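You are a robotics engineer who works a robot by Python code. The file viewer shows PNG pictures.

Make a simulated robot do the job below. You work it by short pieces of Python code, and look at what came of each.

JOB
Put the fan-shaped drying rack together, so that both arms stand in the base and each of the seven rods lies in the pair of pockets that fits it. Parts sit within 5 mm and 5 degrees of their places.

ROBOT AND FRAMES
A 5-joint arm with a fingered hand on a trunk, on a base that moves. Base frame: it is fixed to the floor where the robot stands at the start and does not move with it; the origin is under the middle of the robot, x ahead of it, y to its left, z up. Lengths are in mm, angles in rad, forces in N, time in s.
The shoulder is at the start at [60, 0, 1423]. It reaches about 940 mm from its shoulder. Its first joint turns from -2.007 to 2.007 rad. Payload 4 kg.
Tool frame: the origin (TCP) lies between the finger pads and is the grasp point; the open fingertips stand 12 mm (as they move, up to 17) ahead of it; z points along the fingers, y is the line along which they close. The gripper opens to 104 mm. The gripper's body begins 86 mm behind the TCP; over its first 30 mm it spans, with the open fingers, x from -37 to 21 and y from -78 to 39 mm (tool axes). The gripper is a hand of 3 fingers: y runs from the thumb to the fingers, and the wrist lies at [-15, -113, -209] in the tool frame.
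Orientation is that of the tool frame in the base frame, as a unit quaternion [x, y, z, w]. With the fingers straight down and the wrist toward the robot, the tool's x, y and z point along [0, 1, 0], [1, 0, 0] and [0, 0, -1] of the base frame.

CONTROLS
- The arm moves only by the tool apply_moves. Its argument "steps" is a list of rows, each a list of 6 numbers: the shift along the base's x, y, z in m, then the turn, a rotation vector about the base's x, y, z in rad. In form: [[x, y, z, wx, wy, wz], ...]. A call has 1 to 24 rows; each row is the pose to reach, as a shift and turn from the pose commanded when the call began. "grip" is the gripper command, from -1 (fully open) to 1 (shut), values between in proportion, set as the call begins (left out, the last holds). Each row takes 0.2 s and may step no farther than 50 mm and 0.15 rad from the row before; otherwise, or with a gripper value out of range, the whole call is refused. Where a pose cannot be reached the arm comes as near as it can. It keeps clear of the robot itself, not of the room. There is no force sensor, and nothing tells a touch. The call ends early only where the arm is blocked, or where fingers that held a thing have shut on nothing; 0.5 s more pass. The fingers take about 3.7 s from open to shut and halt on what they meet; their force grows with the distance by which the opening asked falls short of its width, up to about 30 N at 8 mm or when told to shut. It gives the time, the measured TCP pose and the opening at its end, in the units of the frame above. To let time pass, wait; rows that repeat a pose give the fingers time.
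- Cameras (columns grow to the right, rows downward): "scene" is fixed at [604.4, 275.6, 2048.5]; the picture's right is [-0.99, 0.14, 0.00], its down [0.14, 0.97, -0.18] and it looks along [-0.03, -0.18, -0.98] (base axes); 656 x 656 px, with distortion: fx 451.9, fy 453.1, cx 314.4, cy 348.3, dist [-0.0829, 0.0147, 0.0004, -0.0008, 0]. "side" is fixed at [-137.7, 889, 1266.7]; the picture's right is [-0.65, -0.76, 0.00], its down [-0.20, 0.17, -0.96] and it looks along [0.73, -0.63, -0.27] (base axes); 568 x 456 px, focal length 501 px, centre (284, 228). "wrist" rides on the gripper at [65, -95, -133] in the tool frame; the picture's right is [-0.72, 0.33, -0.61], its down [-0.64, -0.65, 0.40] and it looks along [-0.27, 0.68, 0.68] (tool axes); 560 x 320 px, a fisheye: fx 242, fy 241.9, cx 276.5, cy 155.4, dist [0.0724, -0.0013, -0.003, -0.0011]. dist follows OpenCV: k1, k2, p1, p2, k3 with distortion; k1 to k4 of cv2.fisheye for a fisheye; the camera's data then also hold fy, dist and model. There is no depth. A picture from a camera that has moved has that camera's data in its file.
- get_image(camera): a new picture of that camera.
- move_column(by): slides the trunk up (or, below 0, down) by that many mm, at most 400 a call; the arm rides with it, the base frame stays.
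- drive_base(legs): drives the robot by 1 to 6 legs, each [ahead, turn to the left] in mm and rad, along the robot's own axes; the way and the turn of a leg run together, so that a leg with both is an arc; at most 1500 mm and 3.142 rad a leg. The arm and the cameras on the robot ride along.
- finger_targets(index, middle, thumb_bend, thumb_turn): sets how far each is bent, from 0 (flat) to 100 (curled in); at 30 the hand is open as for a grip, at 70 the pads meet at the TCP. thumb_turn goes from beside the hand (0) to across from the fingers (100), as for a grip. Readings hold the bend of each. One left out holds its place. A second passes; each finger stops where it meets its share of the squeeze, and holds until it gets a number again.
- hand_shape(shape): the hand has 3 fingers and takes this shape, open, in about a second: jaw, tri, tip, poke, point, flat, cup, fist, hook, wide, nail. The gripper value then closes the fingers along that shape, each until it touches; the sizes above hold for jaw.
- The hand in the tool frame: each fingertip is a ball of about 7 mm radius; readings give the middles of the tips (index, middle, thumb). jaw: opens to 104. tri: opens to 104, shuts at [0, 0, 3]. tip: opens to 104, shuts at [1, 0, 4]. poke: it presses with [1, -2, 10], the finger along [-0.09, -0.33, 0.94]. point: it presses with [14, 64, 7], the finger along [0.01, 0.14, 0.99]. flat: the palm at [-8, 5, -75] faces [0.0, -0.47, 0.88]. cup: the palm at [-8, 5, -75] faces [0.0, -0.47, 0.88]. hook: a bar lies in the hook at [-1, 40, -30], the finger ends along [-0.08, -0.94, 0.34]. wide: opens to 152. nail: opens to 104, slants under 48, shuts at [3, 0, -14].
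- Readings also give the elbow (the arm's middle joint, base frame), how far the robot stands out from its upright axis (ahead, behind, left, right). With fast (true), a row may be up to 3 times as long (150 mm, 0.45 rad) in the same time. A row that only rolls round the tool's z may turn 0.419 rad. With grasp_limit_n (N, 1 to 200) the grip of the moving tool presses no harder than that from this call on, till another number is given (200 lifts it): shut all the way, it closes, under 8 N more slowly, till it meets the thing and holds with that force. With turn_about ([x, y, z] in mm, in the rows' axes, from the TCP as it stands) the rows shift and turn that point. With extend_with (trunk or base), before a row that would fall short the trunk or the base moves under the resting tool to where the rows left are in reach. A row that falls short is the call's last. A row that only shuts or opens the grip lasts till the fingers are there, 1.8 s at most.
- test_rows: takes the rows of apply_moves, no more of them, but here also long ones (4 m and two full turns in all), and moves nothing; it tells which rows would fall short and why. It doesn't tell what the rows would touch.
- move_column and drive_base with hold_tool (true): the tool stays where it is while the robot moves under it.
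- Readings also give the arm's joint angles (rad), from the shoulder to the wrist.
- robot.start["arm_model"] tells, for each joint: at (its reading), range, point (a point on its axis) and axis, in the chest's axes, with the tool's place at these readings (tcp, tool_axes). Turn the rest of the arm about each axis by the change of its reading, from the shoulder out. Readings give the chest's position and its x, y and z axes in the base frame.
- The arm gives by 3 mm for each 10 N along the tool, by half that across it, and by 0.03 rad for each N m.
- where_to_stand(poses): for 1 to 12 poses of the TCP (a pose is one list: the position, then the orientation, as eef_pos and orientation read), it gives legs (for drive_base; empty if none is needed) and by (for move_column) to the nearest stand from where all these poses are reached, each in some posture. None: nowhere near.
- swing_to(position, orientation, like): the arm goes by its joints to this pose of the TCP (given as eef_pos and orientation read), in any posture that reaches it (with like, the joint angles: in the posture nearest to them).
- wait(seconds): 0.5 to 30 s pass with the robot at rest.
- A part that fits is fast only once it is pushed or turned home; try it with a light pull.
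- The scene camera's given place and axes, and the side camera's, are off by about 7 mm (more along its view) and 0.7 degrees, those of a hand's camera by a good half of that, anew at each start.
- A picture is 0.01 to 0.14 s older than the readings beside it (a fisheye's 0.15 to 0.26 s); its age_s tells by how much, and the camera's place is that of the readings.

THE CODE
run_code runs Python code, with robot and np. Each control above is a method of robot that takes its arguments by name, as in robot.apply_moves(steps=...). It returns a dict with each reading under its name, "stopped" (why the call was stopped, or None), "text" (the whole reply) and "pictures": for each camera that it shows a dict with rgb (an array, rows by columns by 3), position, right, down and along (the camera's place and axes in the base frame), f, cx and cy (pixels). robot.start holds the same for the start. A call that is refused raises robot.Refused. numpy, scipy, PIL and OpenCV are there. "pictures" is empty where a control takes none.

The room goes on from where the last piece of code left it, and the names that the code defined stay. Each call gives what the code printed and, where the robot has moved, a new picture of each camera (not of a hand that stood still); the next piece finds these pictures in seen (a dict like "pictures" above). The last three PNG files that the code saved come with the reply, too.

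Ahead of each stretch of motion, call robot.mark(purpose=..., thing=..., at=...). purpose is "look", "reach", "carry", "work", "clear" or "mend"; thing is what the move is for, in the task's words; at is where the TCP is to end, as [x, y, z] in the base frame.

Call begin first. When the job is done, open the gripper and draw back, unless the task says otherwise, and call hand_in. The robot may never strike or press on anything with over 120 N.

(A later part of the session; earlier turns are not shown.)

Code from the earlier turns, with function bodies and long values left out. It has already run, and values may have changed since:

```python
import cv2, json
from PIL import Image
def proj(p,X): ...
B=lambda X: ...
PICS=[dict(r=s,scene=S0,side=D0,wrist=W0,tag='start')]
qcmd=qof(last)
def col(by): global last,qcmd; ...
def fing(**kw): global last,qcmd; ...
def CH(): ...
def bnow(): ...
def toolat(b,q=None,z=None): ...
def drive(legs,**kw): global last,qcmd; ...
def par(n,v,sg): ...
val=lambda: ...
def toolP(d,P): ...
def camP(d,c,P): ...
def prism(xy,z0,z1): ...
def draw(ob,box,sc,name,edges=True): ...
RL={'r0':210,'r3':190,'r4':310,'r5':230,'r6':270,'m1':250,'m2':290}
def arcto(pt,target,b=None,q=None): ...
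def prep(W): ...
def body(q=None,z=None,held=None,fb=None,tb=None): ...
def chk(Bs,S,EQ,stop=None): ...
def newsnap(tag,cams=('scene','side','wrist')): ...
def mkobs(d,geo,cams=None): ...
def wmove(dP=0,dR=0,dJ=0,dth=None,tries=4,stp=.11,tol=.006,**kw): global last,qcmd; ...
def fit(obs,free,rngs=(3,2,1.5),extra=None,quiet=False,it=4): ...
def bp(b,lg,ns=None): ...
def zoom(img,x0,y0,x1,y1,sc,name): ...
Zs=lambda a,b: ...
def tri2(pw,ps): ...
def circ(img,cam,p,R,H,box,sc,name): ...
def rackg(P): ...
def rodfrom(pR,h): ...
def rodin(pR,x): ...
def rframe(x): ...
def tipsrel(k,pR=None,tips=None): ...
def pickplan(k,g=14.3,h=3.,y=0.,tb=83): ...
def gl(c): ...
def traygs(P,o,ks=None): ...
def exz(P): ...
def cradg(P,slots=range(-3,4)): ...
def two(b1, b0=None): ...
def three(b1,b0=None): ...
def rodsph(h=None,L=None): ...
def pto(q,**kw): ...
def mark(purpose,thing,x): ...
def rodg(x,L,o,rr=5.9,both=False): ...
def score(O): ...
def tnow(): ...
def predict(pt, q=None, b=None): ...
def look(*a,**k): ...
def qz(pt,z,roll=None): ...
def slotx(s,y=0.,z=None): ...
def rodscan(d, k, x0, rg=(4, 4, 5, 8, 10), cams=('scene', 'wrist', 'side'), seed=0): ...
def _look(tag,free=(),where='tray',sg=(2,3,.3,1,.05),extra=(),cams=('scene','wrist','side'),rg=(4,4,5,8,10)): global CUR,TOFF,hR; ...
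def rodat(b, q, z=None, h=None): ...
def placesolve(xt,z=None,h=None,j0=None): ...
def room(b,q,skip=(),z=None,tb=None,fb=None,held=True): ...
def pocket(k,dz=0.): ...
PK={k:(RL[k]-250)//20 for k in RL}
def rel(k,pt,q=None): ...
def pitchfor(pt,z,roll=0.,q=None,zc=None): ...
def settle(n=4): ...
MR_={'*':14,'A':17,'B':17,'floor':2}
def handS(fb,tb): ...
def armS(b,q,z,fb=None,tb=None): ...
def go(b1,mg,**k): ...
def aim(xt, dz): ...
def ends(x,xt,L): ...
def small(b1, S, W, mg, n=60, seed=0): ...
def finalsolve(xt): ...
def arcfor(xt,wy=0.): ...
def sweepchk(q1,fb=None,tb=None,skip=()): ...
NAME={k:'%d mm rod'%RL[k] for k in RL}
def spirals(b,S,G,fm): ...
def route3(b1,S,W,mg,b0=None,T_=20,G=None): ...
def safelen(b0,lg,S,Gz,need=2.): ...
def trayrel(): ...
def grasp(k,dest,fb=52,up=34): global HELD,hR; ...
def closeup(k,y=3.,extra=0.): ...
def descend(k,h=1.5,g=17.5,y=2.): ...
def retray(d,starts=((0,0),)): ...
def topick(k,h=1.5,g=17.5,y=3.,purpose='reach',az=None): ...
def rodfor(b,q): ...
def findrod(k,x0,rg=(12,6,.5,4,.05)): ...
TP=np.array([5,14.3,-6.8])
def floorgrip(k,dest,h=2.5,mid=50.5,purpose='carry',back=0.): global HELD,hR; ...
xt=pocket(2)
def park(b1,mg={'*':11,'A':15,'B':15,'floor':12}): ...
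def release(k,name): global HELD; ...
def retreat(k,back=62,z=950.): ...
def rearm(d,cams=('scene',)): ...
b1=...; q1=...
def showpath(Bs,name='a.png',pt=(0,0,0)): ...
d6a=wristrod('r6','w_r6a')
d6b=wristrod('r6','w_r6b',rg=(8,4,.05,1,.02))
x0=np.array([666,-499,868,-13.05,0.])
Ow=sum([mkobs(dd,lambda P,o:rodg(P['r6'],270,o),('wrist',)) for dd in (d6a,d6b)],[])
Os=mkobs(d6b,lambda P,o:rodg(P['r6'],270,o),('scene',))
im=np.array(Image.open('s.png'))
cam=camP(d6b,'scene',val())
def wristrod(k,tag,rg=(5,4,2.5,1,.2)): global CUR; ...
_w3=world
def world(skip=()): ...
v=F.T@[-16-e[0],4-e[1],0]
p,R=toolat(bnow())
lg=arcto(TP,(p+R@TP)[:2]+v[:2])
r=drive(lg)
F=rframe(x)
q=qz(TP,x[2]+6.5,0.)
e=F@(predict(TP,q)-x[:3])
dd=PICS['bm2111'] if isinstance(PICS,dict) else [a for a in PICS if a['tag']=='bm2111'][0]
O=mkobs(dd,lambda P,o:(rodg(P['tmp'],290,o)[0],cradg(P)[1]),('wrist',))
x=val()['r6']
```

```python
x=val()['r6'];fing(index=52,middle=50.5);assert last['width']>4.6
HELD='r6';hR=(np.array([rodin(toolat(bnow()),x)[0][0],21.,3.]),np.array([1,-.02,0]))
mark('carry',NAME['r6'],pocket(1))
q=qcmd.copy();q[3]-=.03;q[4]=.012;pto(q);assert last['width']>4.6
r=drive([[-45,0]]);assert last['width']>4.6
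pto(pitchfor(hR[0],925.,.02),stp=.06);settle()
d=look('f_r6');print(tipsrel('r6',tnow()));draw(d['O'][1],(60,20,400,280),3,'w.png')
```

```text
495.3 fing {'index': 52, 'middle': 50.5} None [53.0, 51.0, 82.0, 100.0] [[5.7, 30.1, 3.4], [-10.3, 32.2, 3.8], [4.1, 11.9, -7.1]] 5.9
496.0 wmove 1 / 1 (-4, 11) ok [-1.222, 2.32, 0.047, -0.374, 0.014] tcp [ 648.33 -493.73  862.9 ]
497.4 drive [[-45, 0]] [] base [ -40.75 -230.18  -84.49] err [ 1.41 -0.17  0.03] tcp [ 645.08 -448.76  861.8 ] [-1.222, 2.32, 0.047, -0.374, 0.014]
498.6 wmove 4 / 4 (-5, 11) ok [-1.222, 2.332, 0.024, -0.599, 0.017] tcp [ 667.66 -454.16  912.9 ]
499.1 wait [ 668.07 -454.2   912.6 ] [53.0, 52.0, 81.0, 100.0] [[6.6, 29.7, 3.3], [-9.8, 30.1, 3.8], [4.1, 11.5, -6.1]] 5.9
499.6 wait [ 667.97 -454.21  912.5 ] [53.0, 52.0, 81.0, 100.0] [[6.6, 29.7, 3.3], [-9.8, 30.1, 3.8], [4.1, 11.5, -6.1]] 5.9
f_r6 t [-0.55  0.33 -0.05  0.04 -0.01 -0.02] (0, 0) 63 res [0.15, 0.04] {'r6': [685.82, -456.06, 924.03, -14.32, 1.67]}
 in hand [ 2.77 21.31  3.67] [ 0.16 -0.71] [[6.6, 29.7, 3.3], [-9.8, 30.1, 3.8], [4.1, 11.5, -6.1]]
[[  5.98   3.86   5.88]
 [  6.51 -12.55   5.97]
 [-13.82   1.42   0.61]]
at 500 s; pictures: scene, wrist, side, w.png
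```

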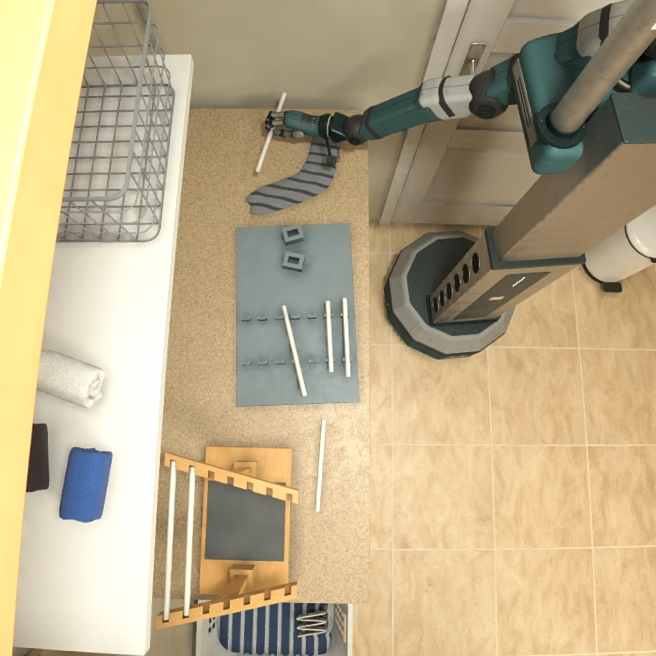

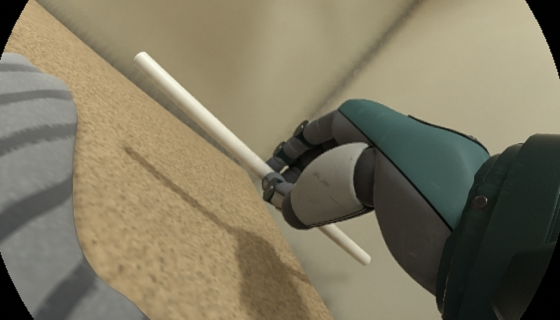

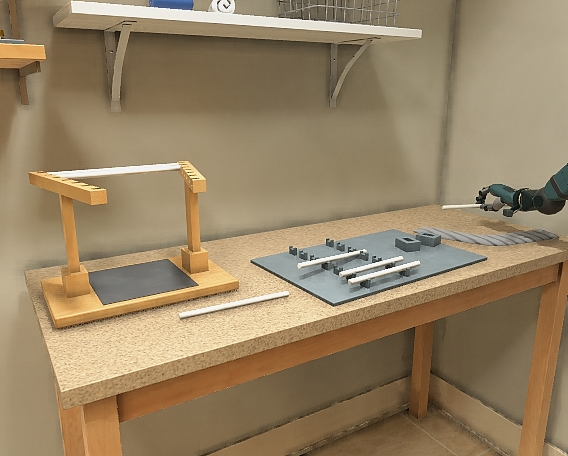

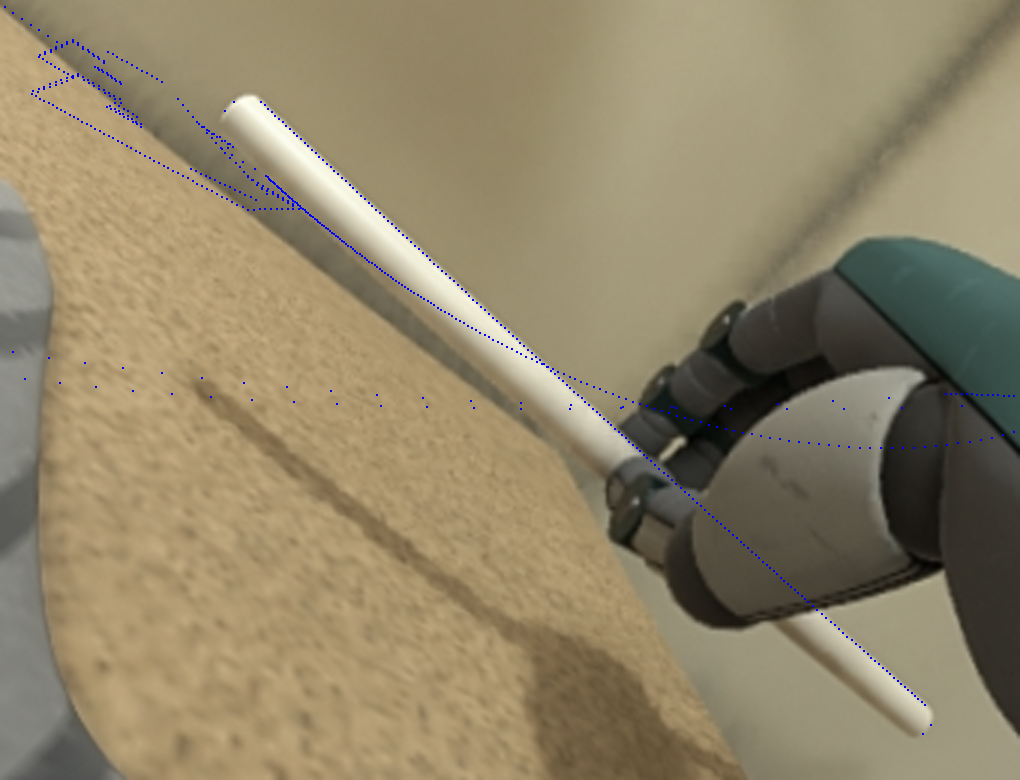

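```python
par('r5',val()['r5']-[0,0,4,0,0],[3,3,.1,1,.02])
def raiseup(k,dz=28):
    global xt,b1,q1,lg
    xt=pocket(PK[k]);b1,q1=placesolve(pocket(PK[k],dz));qu=q1.copy();qu[3]=-1.95;c=sweepchk(qu);print(c,room(b1,qu));assert min(c.values())>10
    pto(qu,stp=.12);settle();assert last['width']>4.6
    d=look('u_'+k+str(len(PICS)),where='rack');rearm(d);xt=pocket(PK[k])
    b1,q1=placesolve(pocket(PK[k],dz));print(b1,q1,room(b1,q1))
    S=body(held=rodsph());lg=route3(b1,S,world(),MR_,T_=30);print(chk(bp(bnow(),lg),S,prep(world())));showpath(bp(bnow(),lg))
    draw(d['O'][1],(60,20,400,280),3,'w.png')
raiseup('r6')
```

```text
{'table': 52.7, 'wall': 33.1, 'sock': 50.9} {'A': 36.6, 'B': 21.1}
502.6 wmove 12 / 12 (-8, 11) ok [-1.225, 2.32, 0.049, -1.957, -0.002] tcp [ 573.36 -428.04 1193.2 ]
503.1 wait [ 573.37 -428.13 1193.4 ] [53.0, 52.0, 81.0, 100.0] [[6.6, 29.7, 3.3], [-9.8, 30.1, 3.8], [4.1, 11.5, -6.1]] 6.1
u_r6130 t [ 1.03  0.7  -0.46 -0.01  0.01  0.02] (0, 0) 60 res [0.15, 0.1] {'r6': [567.64, -423.23, 1210.16, -13.35, 0.69]}
 in hand [ 3.17 20.18  2.77] [ 1.13 -0.51] [[6.6, 29.7, 3.3], [-9.8, 30.1, 3.8], [4.1, 11.5, -6.1]]
AL [-0.19  0.07 -0.    0.    0.   -0.07]
BR [ 1.91  0.05 -0.    0.    0.   -0.05]
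[ 34.47 627.84 -69.82] [-1.23  2.32  0.05 -1.47 -0.02] {'A': 13.0, 'B': 13.1, 'm2': 35.2}
route 1379 [[-507.97, -0.26], [-527.94, 0.26], [179.83, 0.26]] 0
{'crad': 56.4, 'A': 32.6, 'B': 19.4, 'r0': 52.6, 'r3': 52.7}
[ -49.83 -229.67  -99.36] [ 34.47 802.76 -69.82]
at 503 s; pictures: scene, wrist, side, a.png, w.png
```

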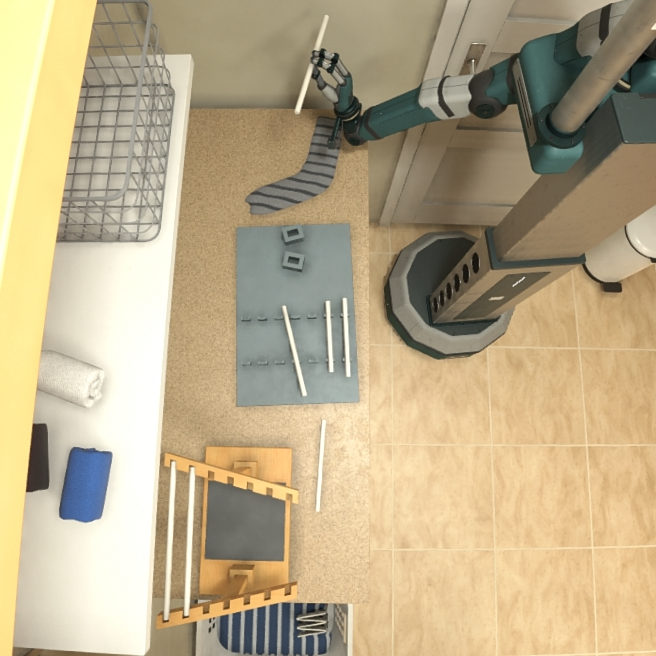

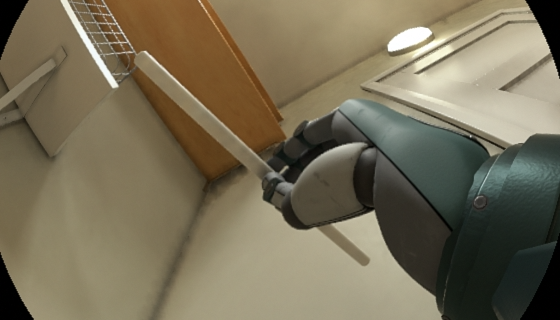

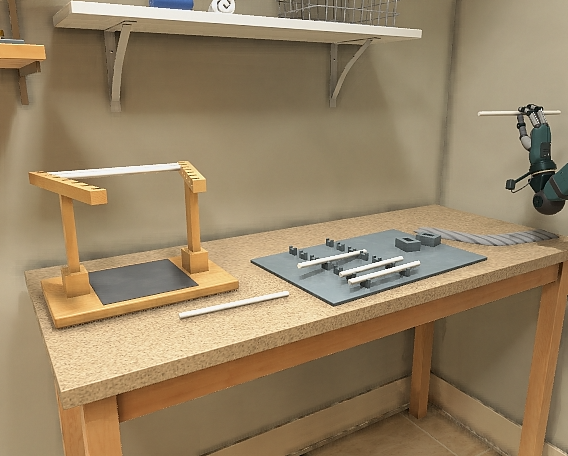

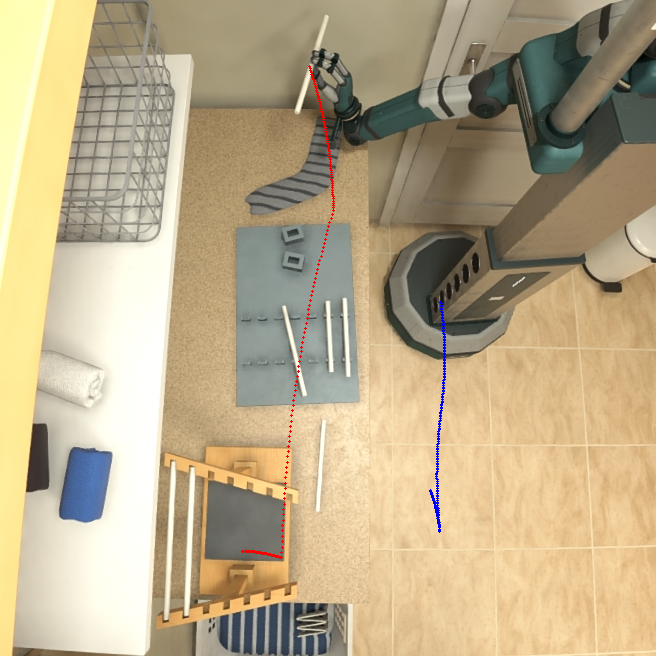

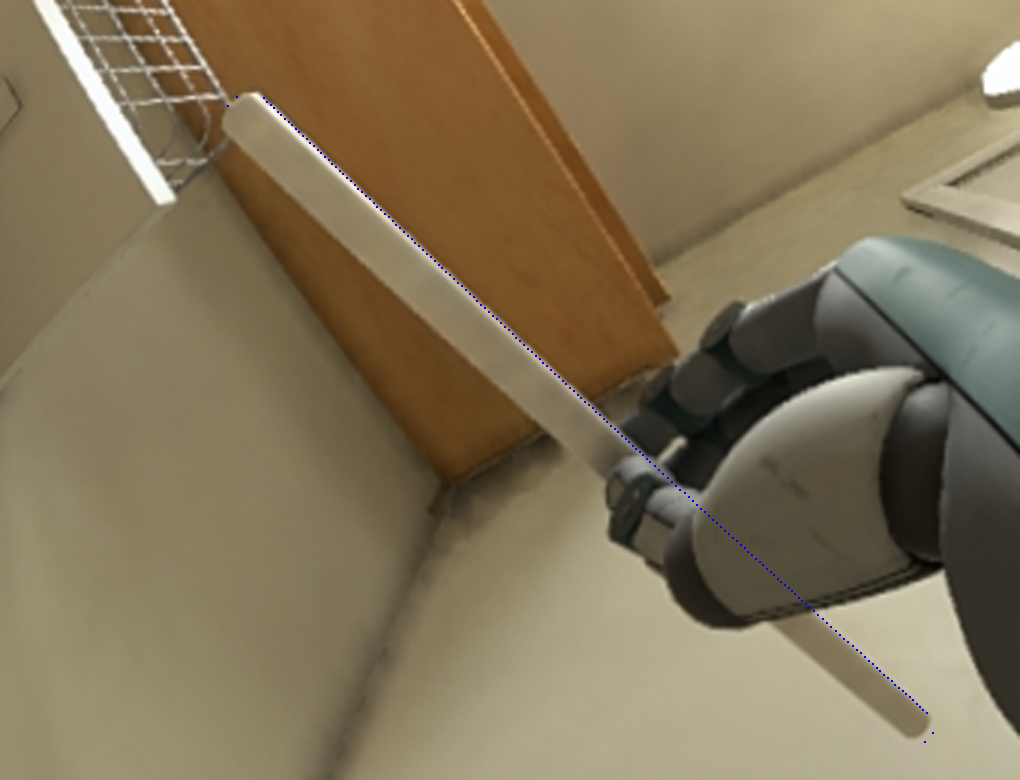

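```python
f=.25;a=[lg[0],[lg[1][0]*f,lg[1][1]*f]];rem=[[lg[1][0]*(1-f),lg[1][1]*(1-f)],lg[2]]
print(chk(bp(bnow(),a),body(held=rodsph()),prep(world())))
r=drive(a);assert not r['stopped'] and last['width']>4.6
settle();d=look('v_r6',where='rack');draw(d['O'][1],(60,20,400,280),3,'w.png')
b1,q1=placesolve(pocket(1,29));print(b1,q1)
go(b1,MR_,lg=rem,T_=30);assert last['width']>4.6
q,e=aim(xt,29);print(e,sweepchk(q));finalsolve(xt)
```

```text
{'r0': 52.7}
507.6 drive [[-507.971, -0.26], [-131.985, 0.064]] [] base [ -8.45 402.78 -95.48] err [-1.95 -4.63  0.22] tcp [ 555.66   88.75 1193.2 ] [-1.223, 2.327, 0.037, -1.95, 0.0]
508.1 wait [ 555.71   89.07 1193.2 ] [53.0, 52.0, 81.0, 100.0] [[6.6, 29.7, 3.3], [-9.8, 30.1, 3.8], [4.1, 11.5, -6.1]] 6.1
v_r6 t [ 0.18  0.22  0.08  0.01 -0.01  0.02] (0, 0) 57 res [0.17, 0.07] {'r6': [550.94, 95.55, 1214.67, -24.44, -0.02]}
 in hand [ 3.68 22.93  4.98] [ 0.43 -0.8 ] [[6.6, 29.7, 3.3], [-9.8, 30.1, 3.8], [4.1, 11.5, -6.1]]
[ 31.87 638.32 -70.56] [-1.22  2.33  0.04 -1.45 -0.01]
 path {'B': 17.7}
511.6 drive [[-391.833, 0.14], [159.477, 0.295]] [] base [ 31.61 635.28 -70.42] err [-0.25 -3.05  0.14] tcp [ 674.85  589.17 1192.3 ] [-1.222, 2.325, 0.037, -1.95, 0.002]
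[ 1.48 -1.96 29.    0.08  0.  ] {'A': 13.4, 'B': 13.4, 'm2': 35.4}
arc [-3.212, -0.0015] dq [0.505, -0.01] down 29.5 {'B': 36.9, 'm2': 36.8} {'table': 56.5, 'base': 54.2, 'B': 56.2, 'r5': 47.8, 'm2': 28.4}
at 512 s; pictures: scene, wrist, side, w.png
```

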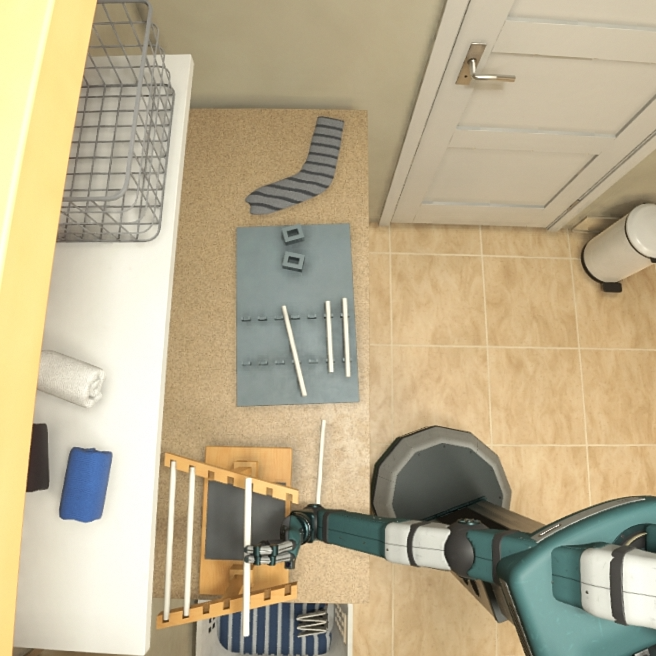

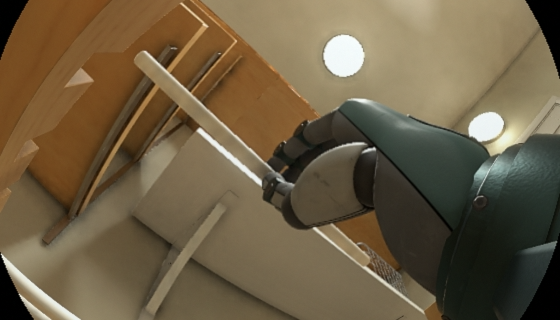

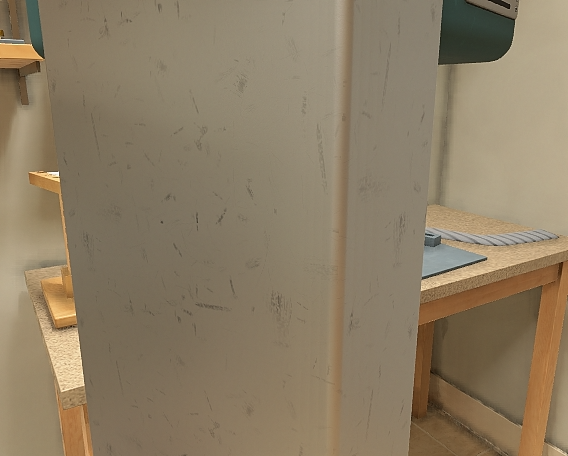

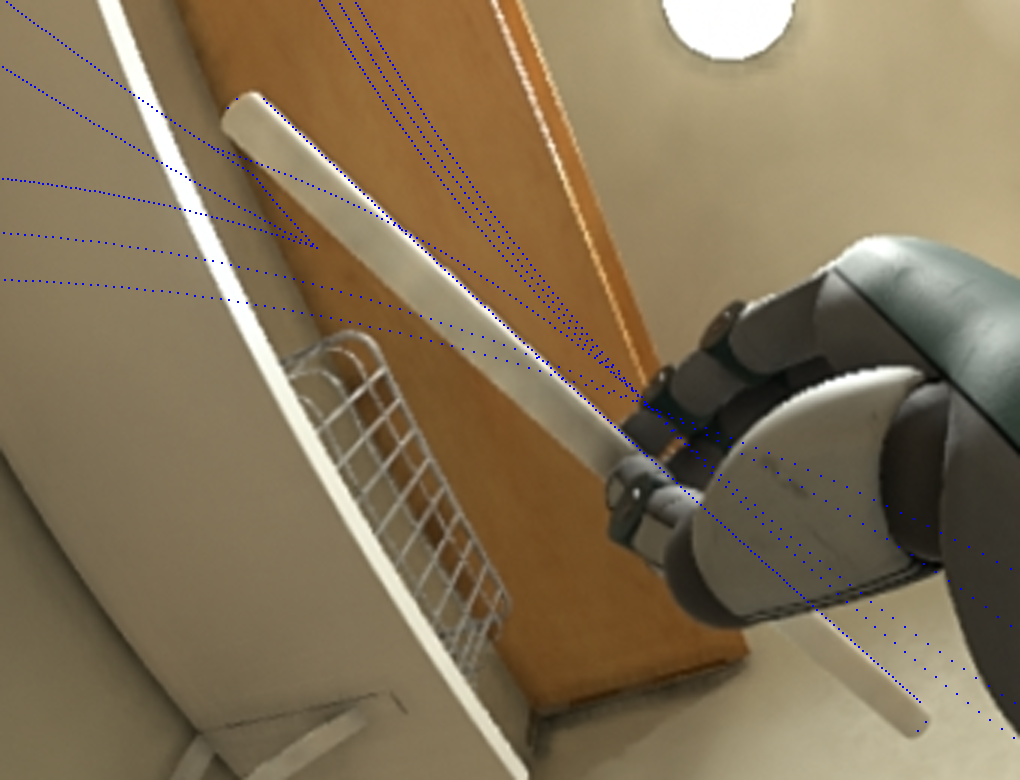

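```python
def meas(tag,rg=(2,3,3,2,2)):
    global d
    settle();d=look(tag,where='rack',cams=('scene','wrist'),rg=rg)
    print('ERR',val()[HELD]-xt,ends(val()[HELD],xt,RL[HELD]))
    draw(d['O'][1],(0,0,460,320),2,'w.png');draw(d['O'][0],(140,440,320,640),5,'s.png');return finalsolve(xt)
q,e=aim(xt,26);pto(q,stp=.1);lg,q,dn=meas('p_r6')
```

```text
513.5 wmove 6 / 6 (-8, 11) ok [-1.223, 2.33, 0.026, -1.422, -0.009] tcp [ 759.15  588.66 1103.7 ]
514.0 wait [ 759.35  588.69 1103.4 ] [53.0, 52.0, 81.0, 100.0] [[6.6, 29.7, 3.3], [-9.8, 30.1, 3.8], [4.0, 11.3, -6.1]] 6.1
p_r6 t [ 0.11  0.36 -0.16 -0.3  -0.17 -0.1 ] (208, 339) 64 res [0.18, 0.26] {'r6': [762.5, 592.02, 1122.98, 0.09, -0.17]}
 in hand [ 3.1  20.49  2.78] [ 0.58 -0.86] [[6.6, 29.7, 3.3], [-9.8, 30.1, 3.8], [4.0, 11.3, -6.1]]
ERR [ 0.9  -2.31 22.65 -0.   -0.21] [[0.9, -2.3, 23.2], [0.9, -2.3, 22.1]]
arc [-4.4004, -0.0026] dq [0.006, 0.005] down 21.5 {'B': 37.5, 'm2': 34.2} {'B': 51.7, 'r5': 55.8, 'm2': 25.3}
at 514 s; pictures: scene, wrist, side, w.png, s.png
```

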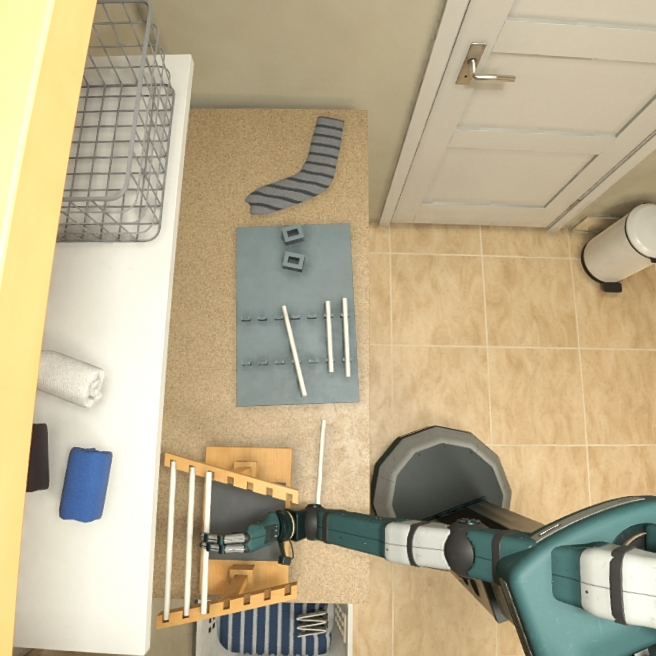

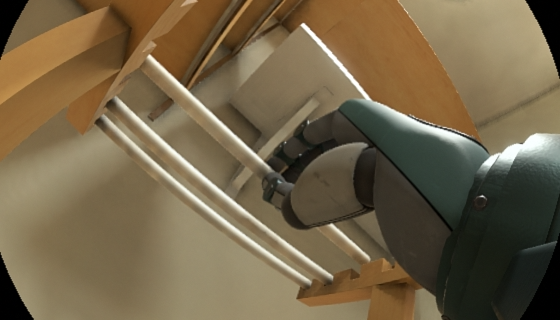

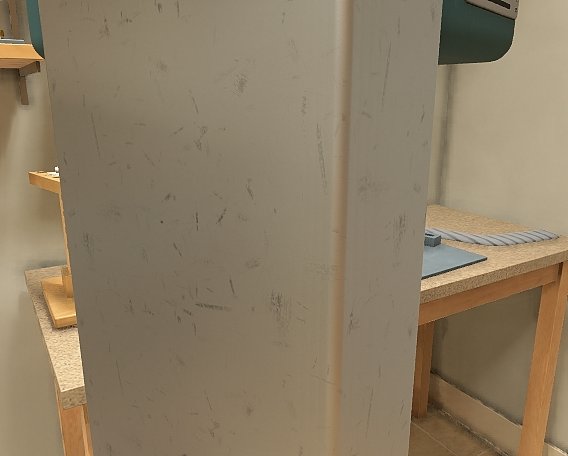

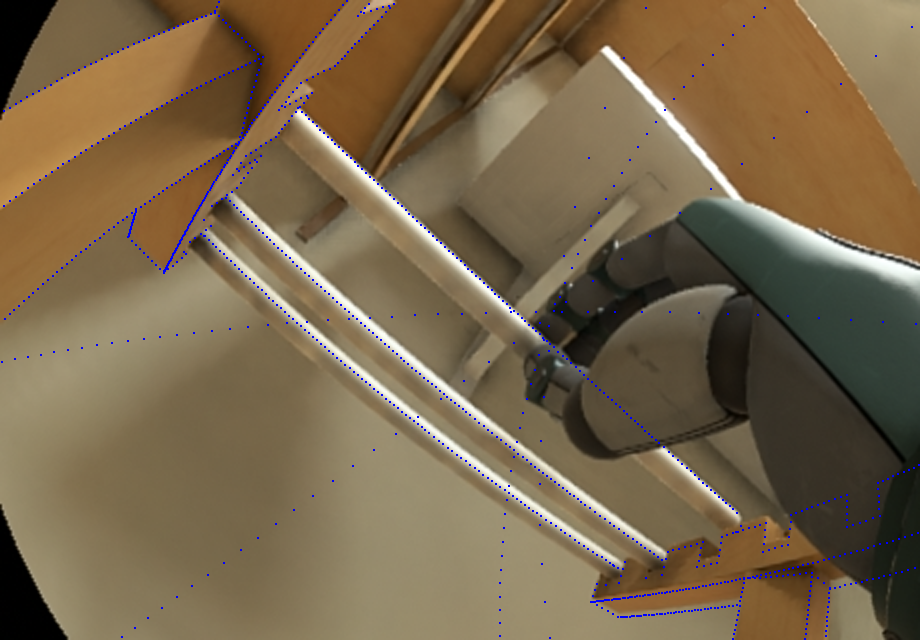

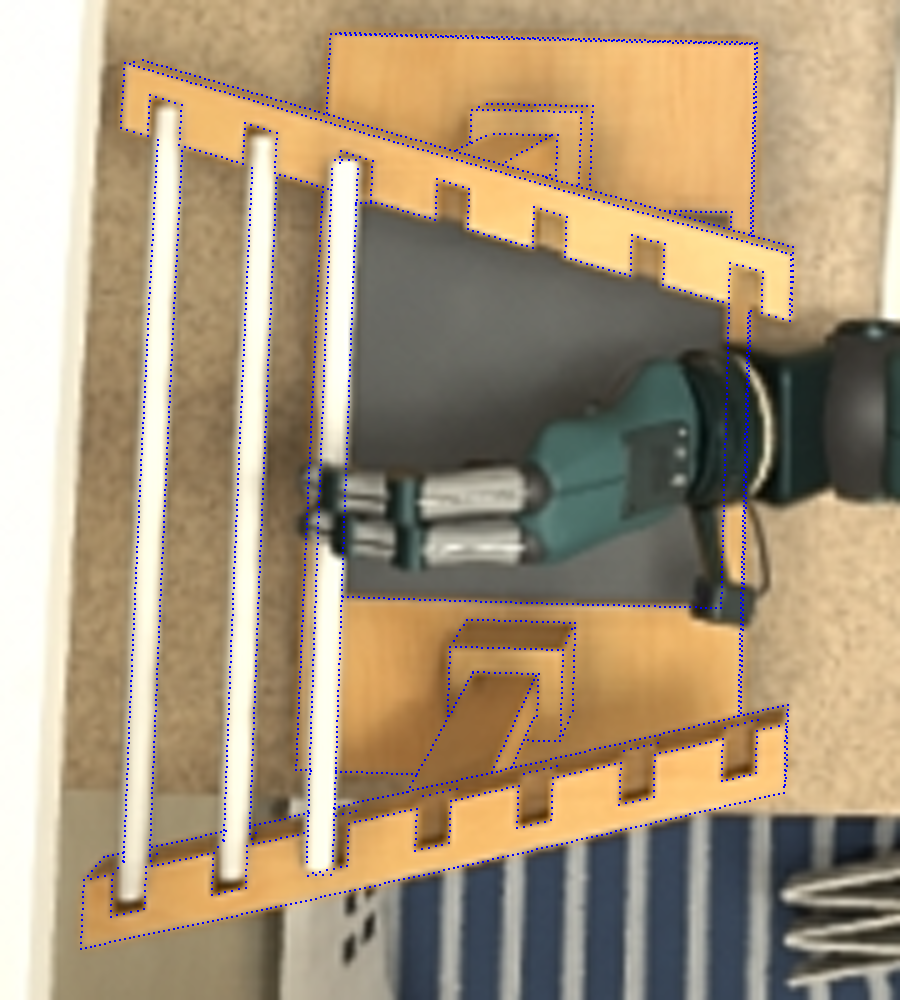

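```python
drive([[-2.3,0]]);lg,q,dn=meas('p2_r6')
```

```text
514.6 drive [[-2.3, 0.0]] [] base [ 30.28 637.19 -70.41] err [-0.97  1.04  0.  ] tcp [ 759.34  591.22 1102.5 ] [-1.223, 2.325, 0.037, -1.428, -0.009]
515.1 wait [ 759.62  591.37 1102.2 ] [53.0, 52.0, 81.0, 100.0] [[6.6, 29.7, 3.3], [-9.8, 30.1, 3.8], [4.0, 11.3, -6.1]] 6.1
p2_r6 t [-0.01 -0.26 -0.78 -0.28 -0.11 -0.18] (202, 330) 66 res [0.17, 0.26] {'r6': [761.84, 595.04, 1122.37, 0.12, -0.12]}
 in hand [ 3.56 20.28  2.55] [ 0.6  -0.84] [[6.6, 29.7, 3.3], [-9.8, 30.1, 3.8], [4.0, 11.3, -6.1]]
ERR [ 0.24  0.72 22.04  0.03 -0.17] [[0.3, 0.7, 22.4], [0.2, 0.7, 21.6]]
arc [-1.2068, -0.0026] dq [0.002, 0.004] down 21.6 {'B': 37.1, 'm2': 34.4} {'B': 51.3, 'r5': 56.4, 'm2': 25.6}
at 515 s; pictures: scene, wrist, side, w.png, s.png
```

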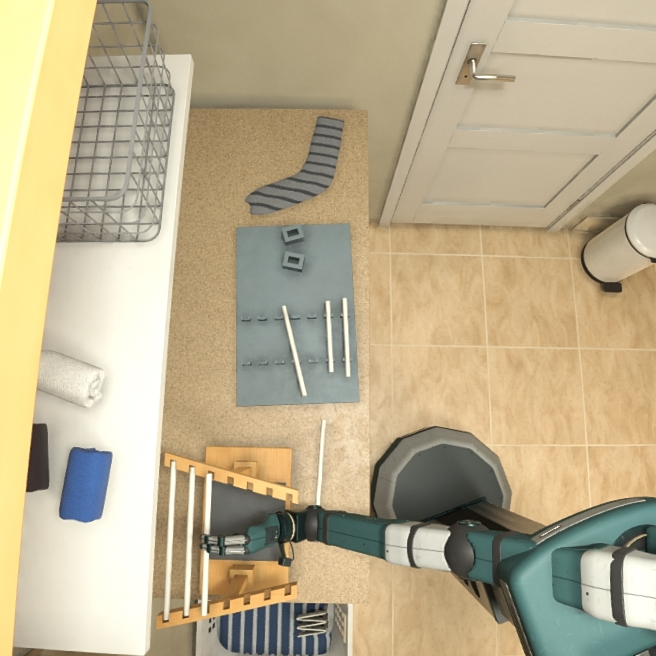

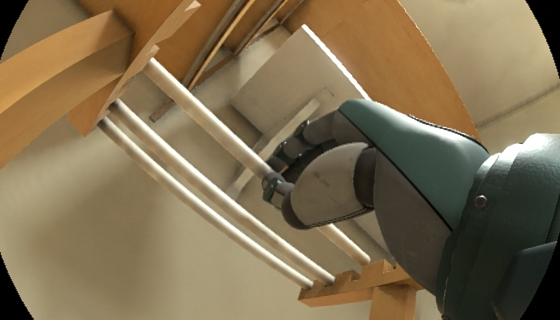

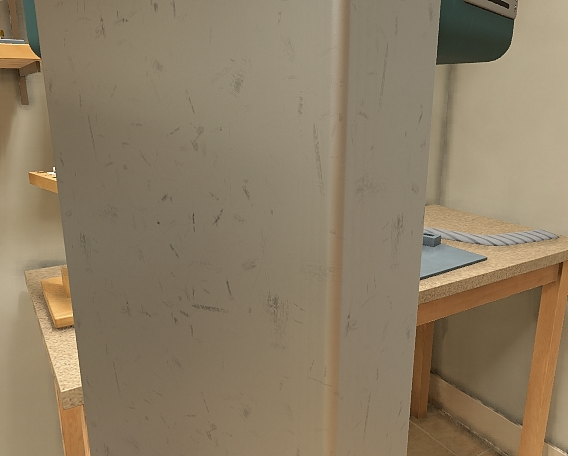

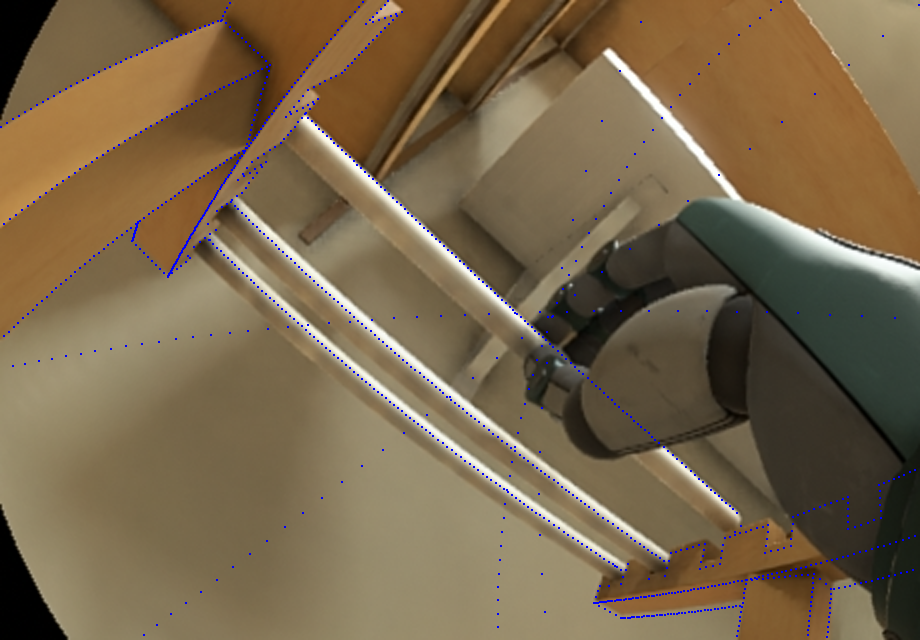

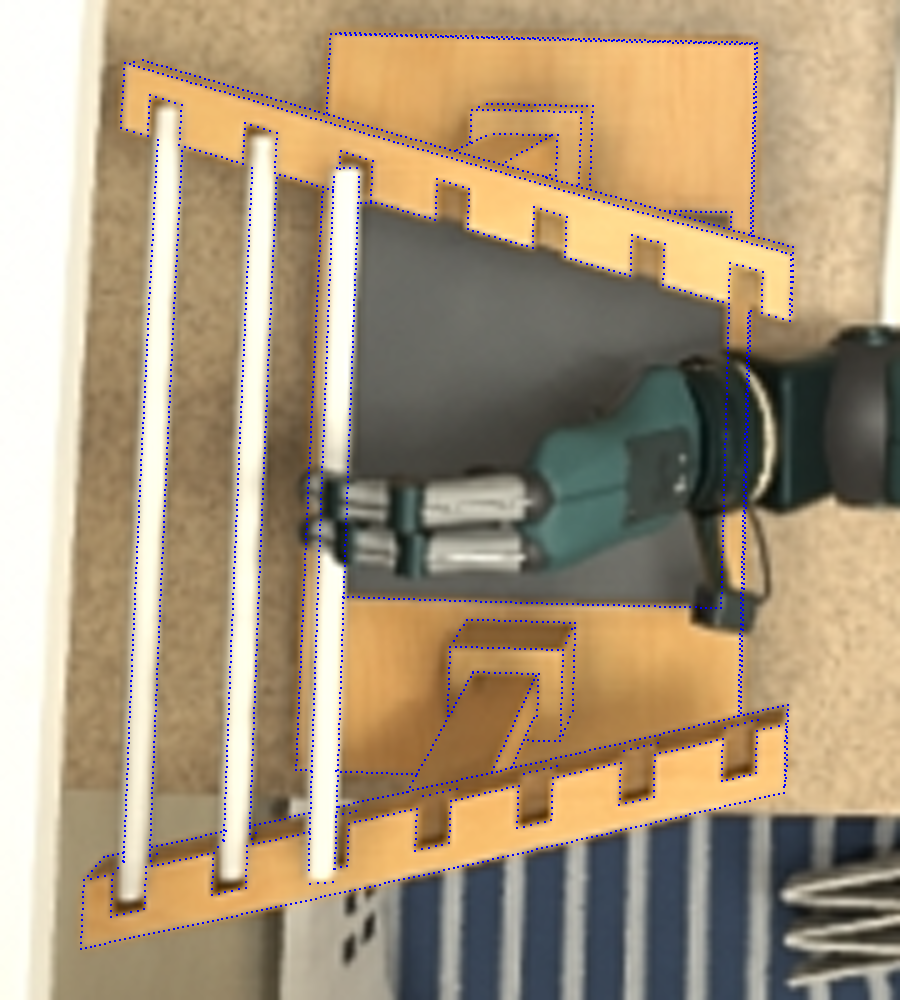

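```python
col(-21);lg,q,dn=meas('p3_r6',(2,3,4,2,4))
```

```text
516.0 col -21 ok [] [-1.225, 2.325, 0.035, -1.426, -0.01] z 1082.6 -19.6 21.0
516.5 wait [ 758.38  591.47 1082.6 ] [53.0, 52.0, 81.0, 100.0] [[6.6, 29.7, 3.3], [-9.8, 30.1, 3.8], [3.7, 12.1, -5.7]] 6.1
p3_r6 t [-0.57  0.89 -0.38 -0.05 -0.39 -0.04] (219, 343) 60 res [0.25, 0.25] {'r6': [761.89, 596.69, 1102.47, 0.13, -0.17]}
 in hand [ 5.11 21.24  3.54] [ 0.35 -0.82] [[6.6, 29.7, 3.3], [-9.8, 30.1, 3.8], [3.7, 12.1, -5.7]]
ERR [ 0.29  2.37  2.14  0.03 -0.22] [[0.4, 2.4, 2.7], [0.2, 2.4, 1.6]]
arc [-0.0053, -0.0034] dq [-0.001, 0.005] down 2.4 {'B': 49.6, 'r5': 56.9, 'm2': 24.7} {'base': 59.3, 'B': 51.2, 'r5': 54.5, 'm2': 24.7}
at 517 s; pictures: scene, wrist, side, w.png, s.png
```

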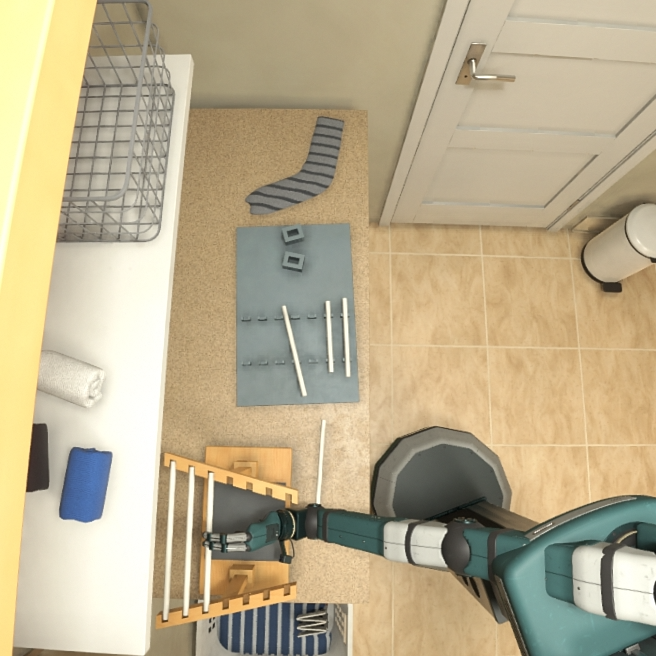

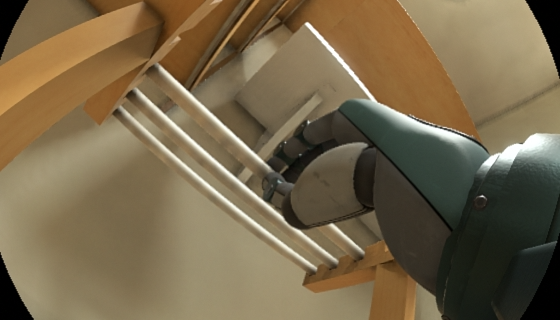

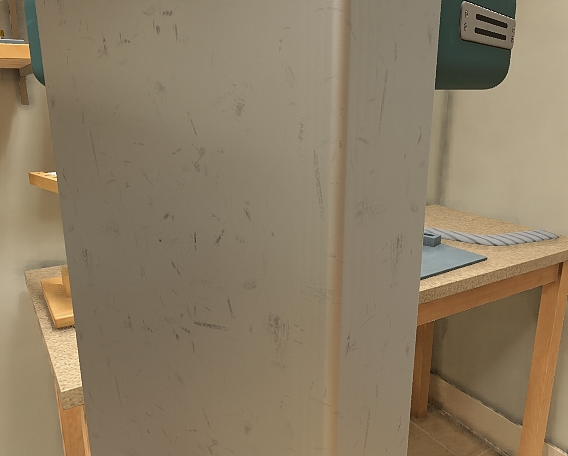

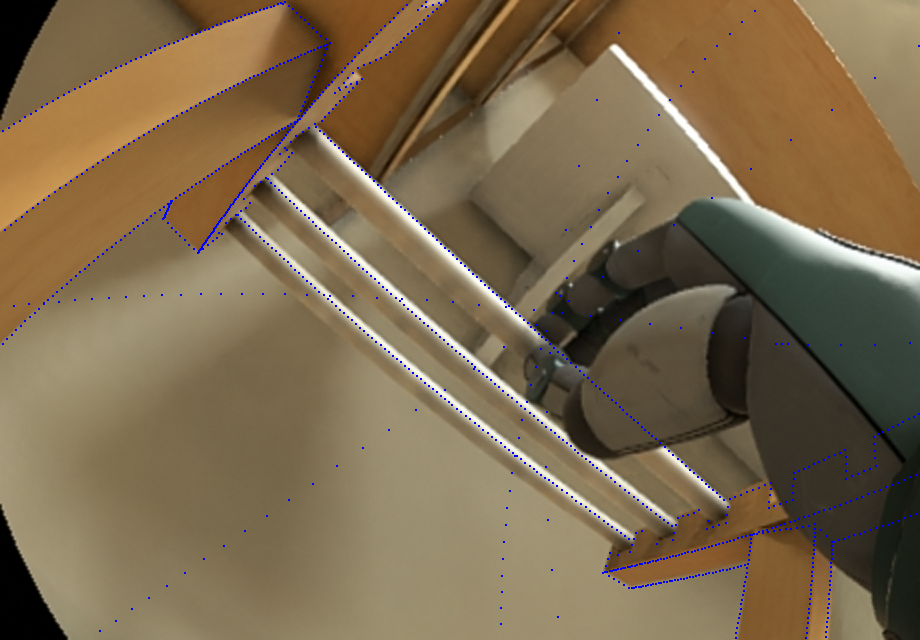

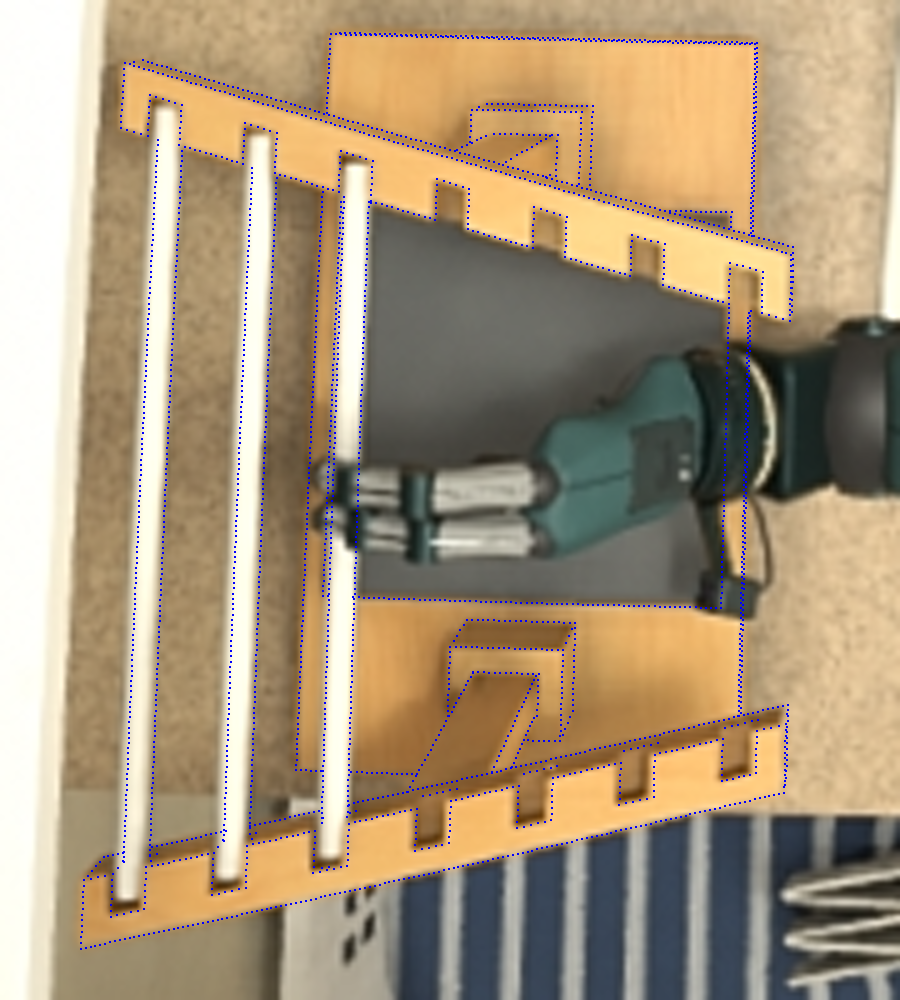

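```python
d=release('r6',NAME['r6']);rearm(d)
p,R=toolat(bnow())
def tryback(backs=(50,56,62)):
  p,R=toolat(bnow())
  for back in backs:
    lg=arcto([0,0,0],p[:2]+[-back,0]);b=bp(bnow(),lg)[-1];print(back,lg,chk(bp(bnow(),lg),body(),prep(world())))
    zt=CH()[0][2]+last['trunk travel left (down, up)'][1];q=pitchfor([0,0,0],950.,zc=zt);o={}
    for t in np.linspace(0,1,25):
        for k,v in room(b,qcmd+t*(q-qcmd),z=zt).items(): o[k]=min(v,o.get(k,99))
    print('  ',o)
tryback()
```

```text
517.5 fing {'index': 41, 'middle': 41, 'thumb_bend': 70} None [41.0, 41.0, 71.0, 100.0] [[5.5, 44.9, 3.9], [-11.2, 45.5, 4.1], [-1.1, -9.2, 2.3]] 40.5
518.0 wait [ 759.85  591.81 1081.5 ] [41.0, 41.0, 70.0, 100.0] [[5.5, 44.9, 3.9], [-11.2, 45.5, 4.1], [-1.4, -8.4, 2.8]] 38.4
518.5 wait [ 759.85  591.81 1081.4 ] [41.0, 41.0, 70.0, 100.0] [[5.5, 44.9, 3.9], [-11.2, 45.5, 4.1], [-1.4, -8.4, 2.8]] 38.4
Rr6 t [-0.76  0.31 -2.57  0.11 -0.17  0.03] (226, 358) 0 res [0.27, 0.17] {'r6': [763.07, 596.68, 1100.45, -0.28, 0.08]}
ends [[0.6, 2.4, 0.0], [2.4, 2.4, 0.2]] [[ -0.15  -0.27  22.97]
 [ -0.04 -16.97  23.69]
 [ -1.58  -7.55 -30.27]]
AL [ 2.66  0.19 -0.    0.    0.01 -0.32]
BR [ 2.98  0.06 -0.    0.    0.   -0.14]
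50 [[-125.69030907132395, -0.16831470561507983]] {'A': 47.1, 'B': 50.4, 'r5': 56.5, 'r6': 11.2, 'm2': 32.6}
   {'A': 42.2, 'B': 48.3, 'r6': 5.2, 'm2': 39.7, 'base': 48.6}
56 [[-140.59227806856885, -0.18907650332281273]] {'A': 44.1, 'B': 50.4, 'r5': 56.5, 'r6': 11.2, 'm2': 32.6}
   {'A': 39.8, 'B': 50.7, 'r6': 10.2, 'm2': 45.2, 'base': 48.6}
62 [[-155.4430206630735, -0.2099476955202572]] {'A': 41.1, 'B': 50.4, 'r5': 56.5, 'r6': 11.2, 'm2': 32.6}
   {'A': 36.6, 'B': 53.5, 'r6': 16.2, 'm2': 51.2, 'base': 48.6}
at 519 s; pictures: scene, wrist, side, w.png, s.png
```

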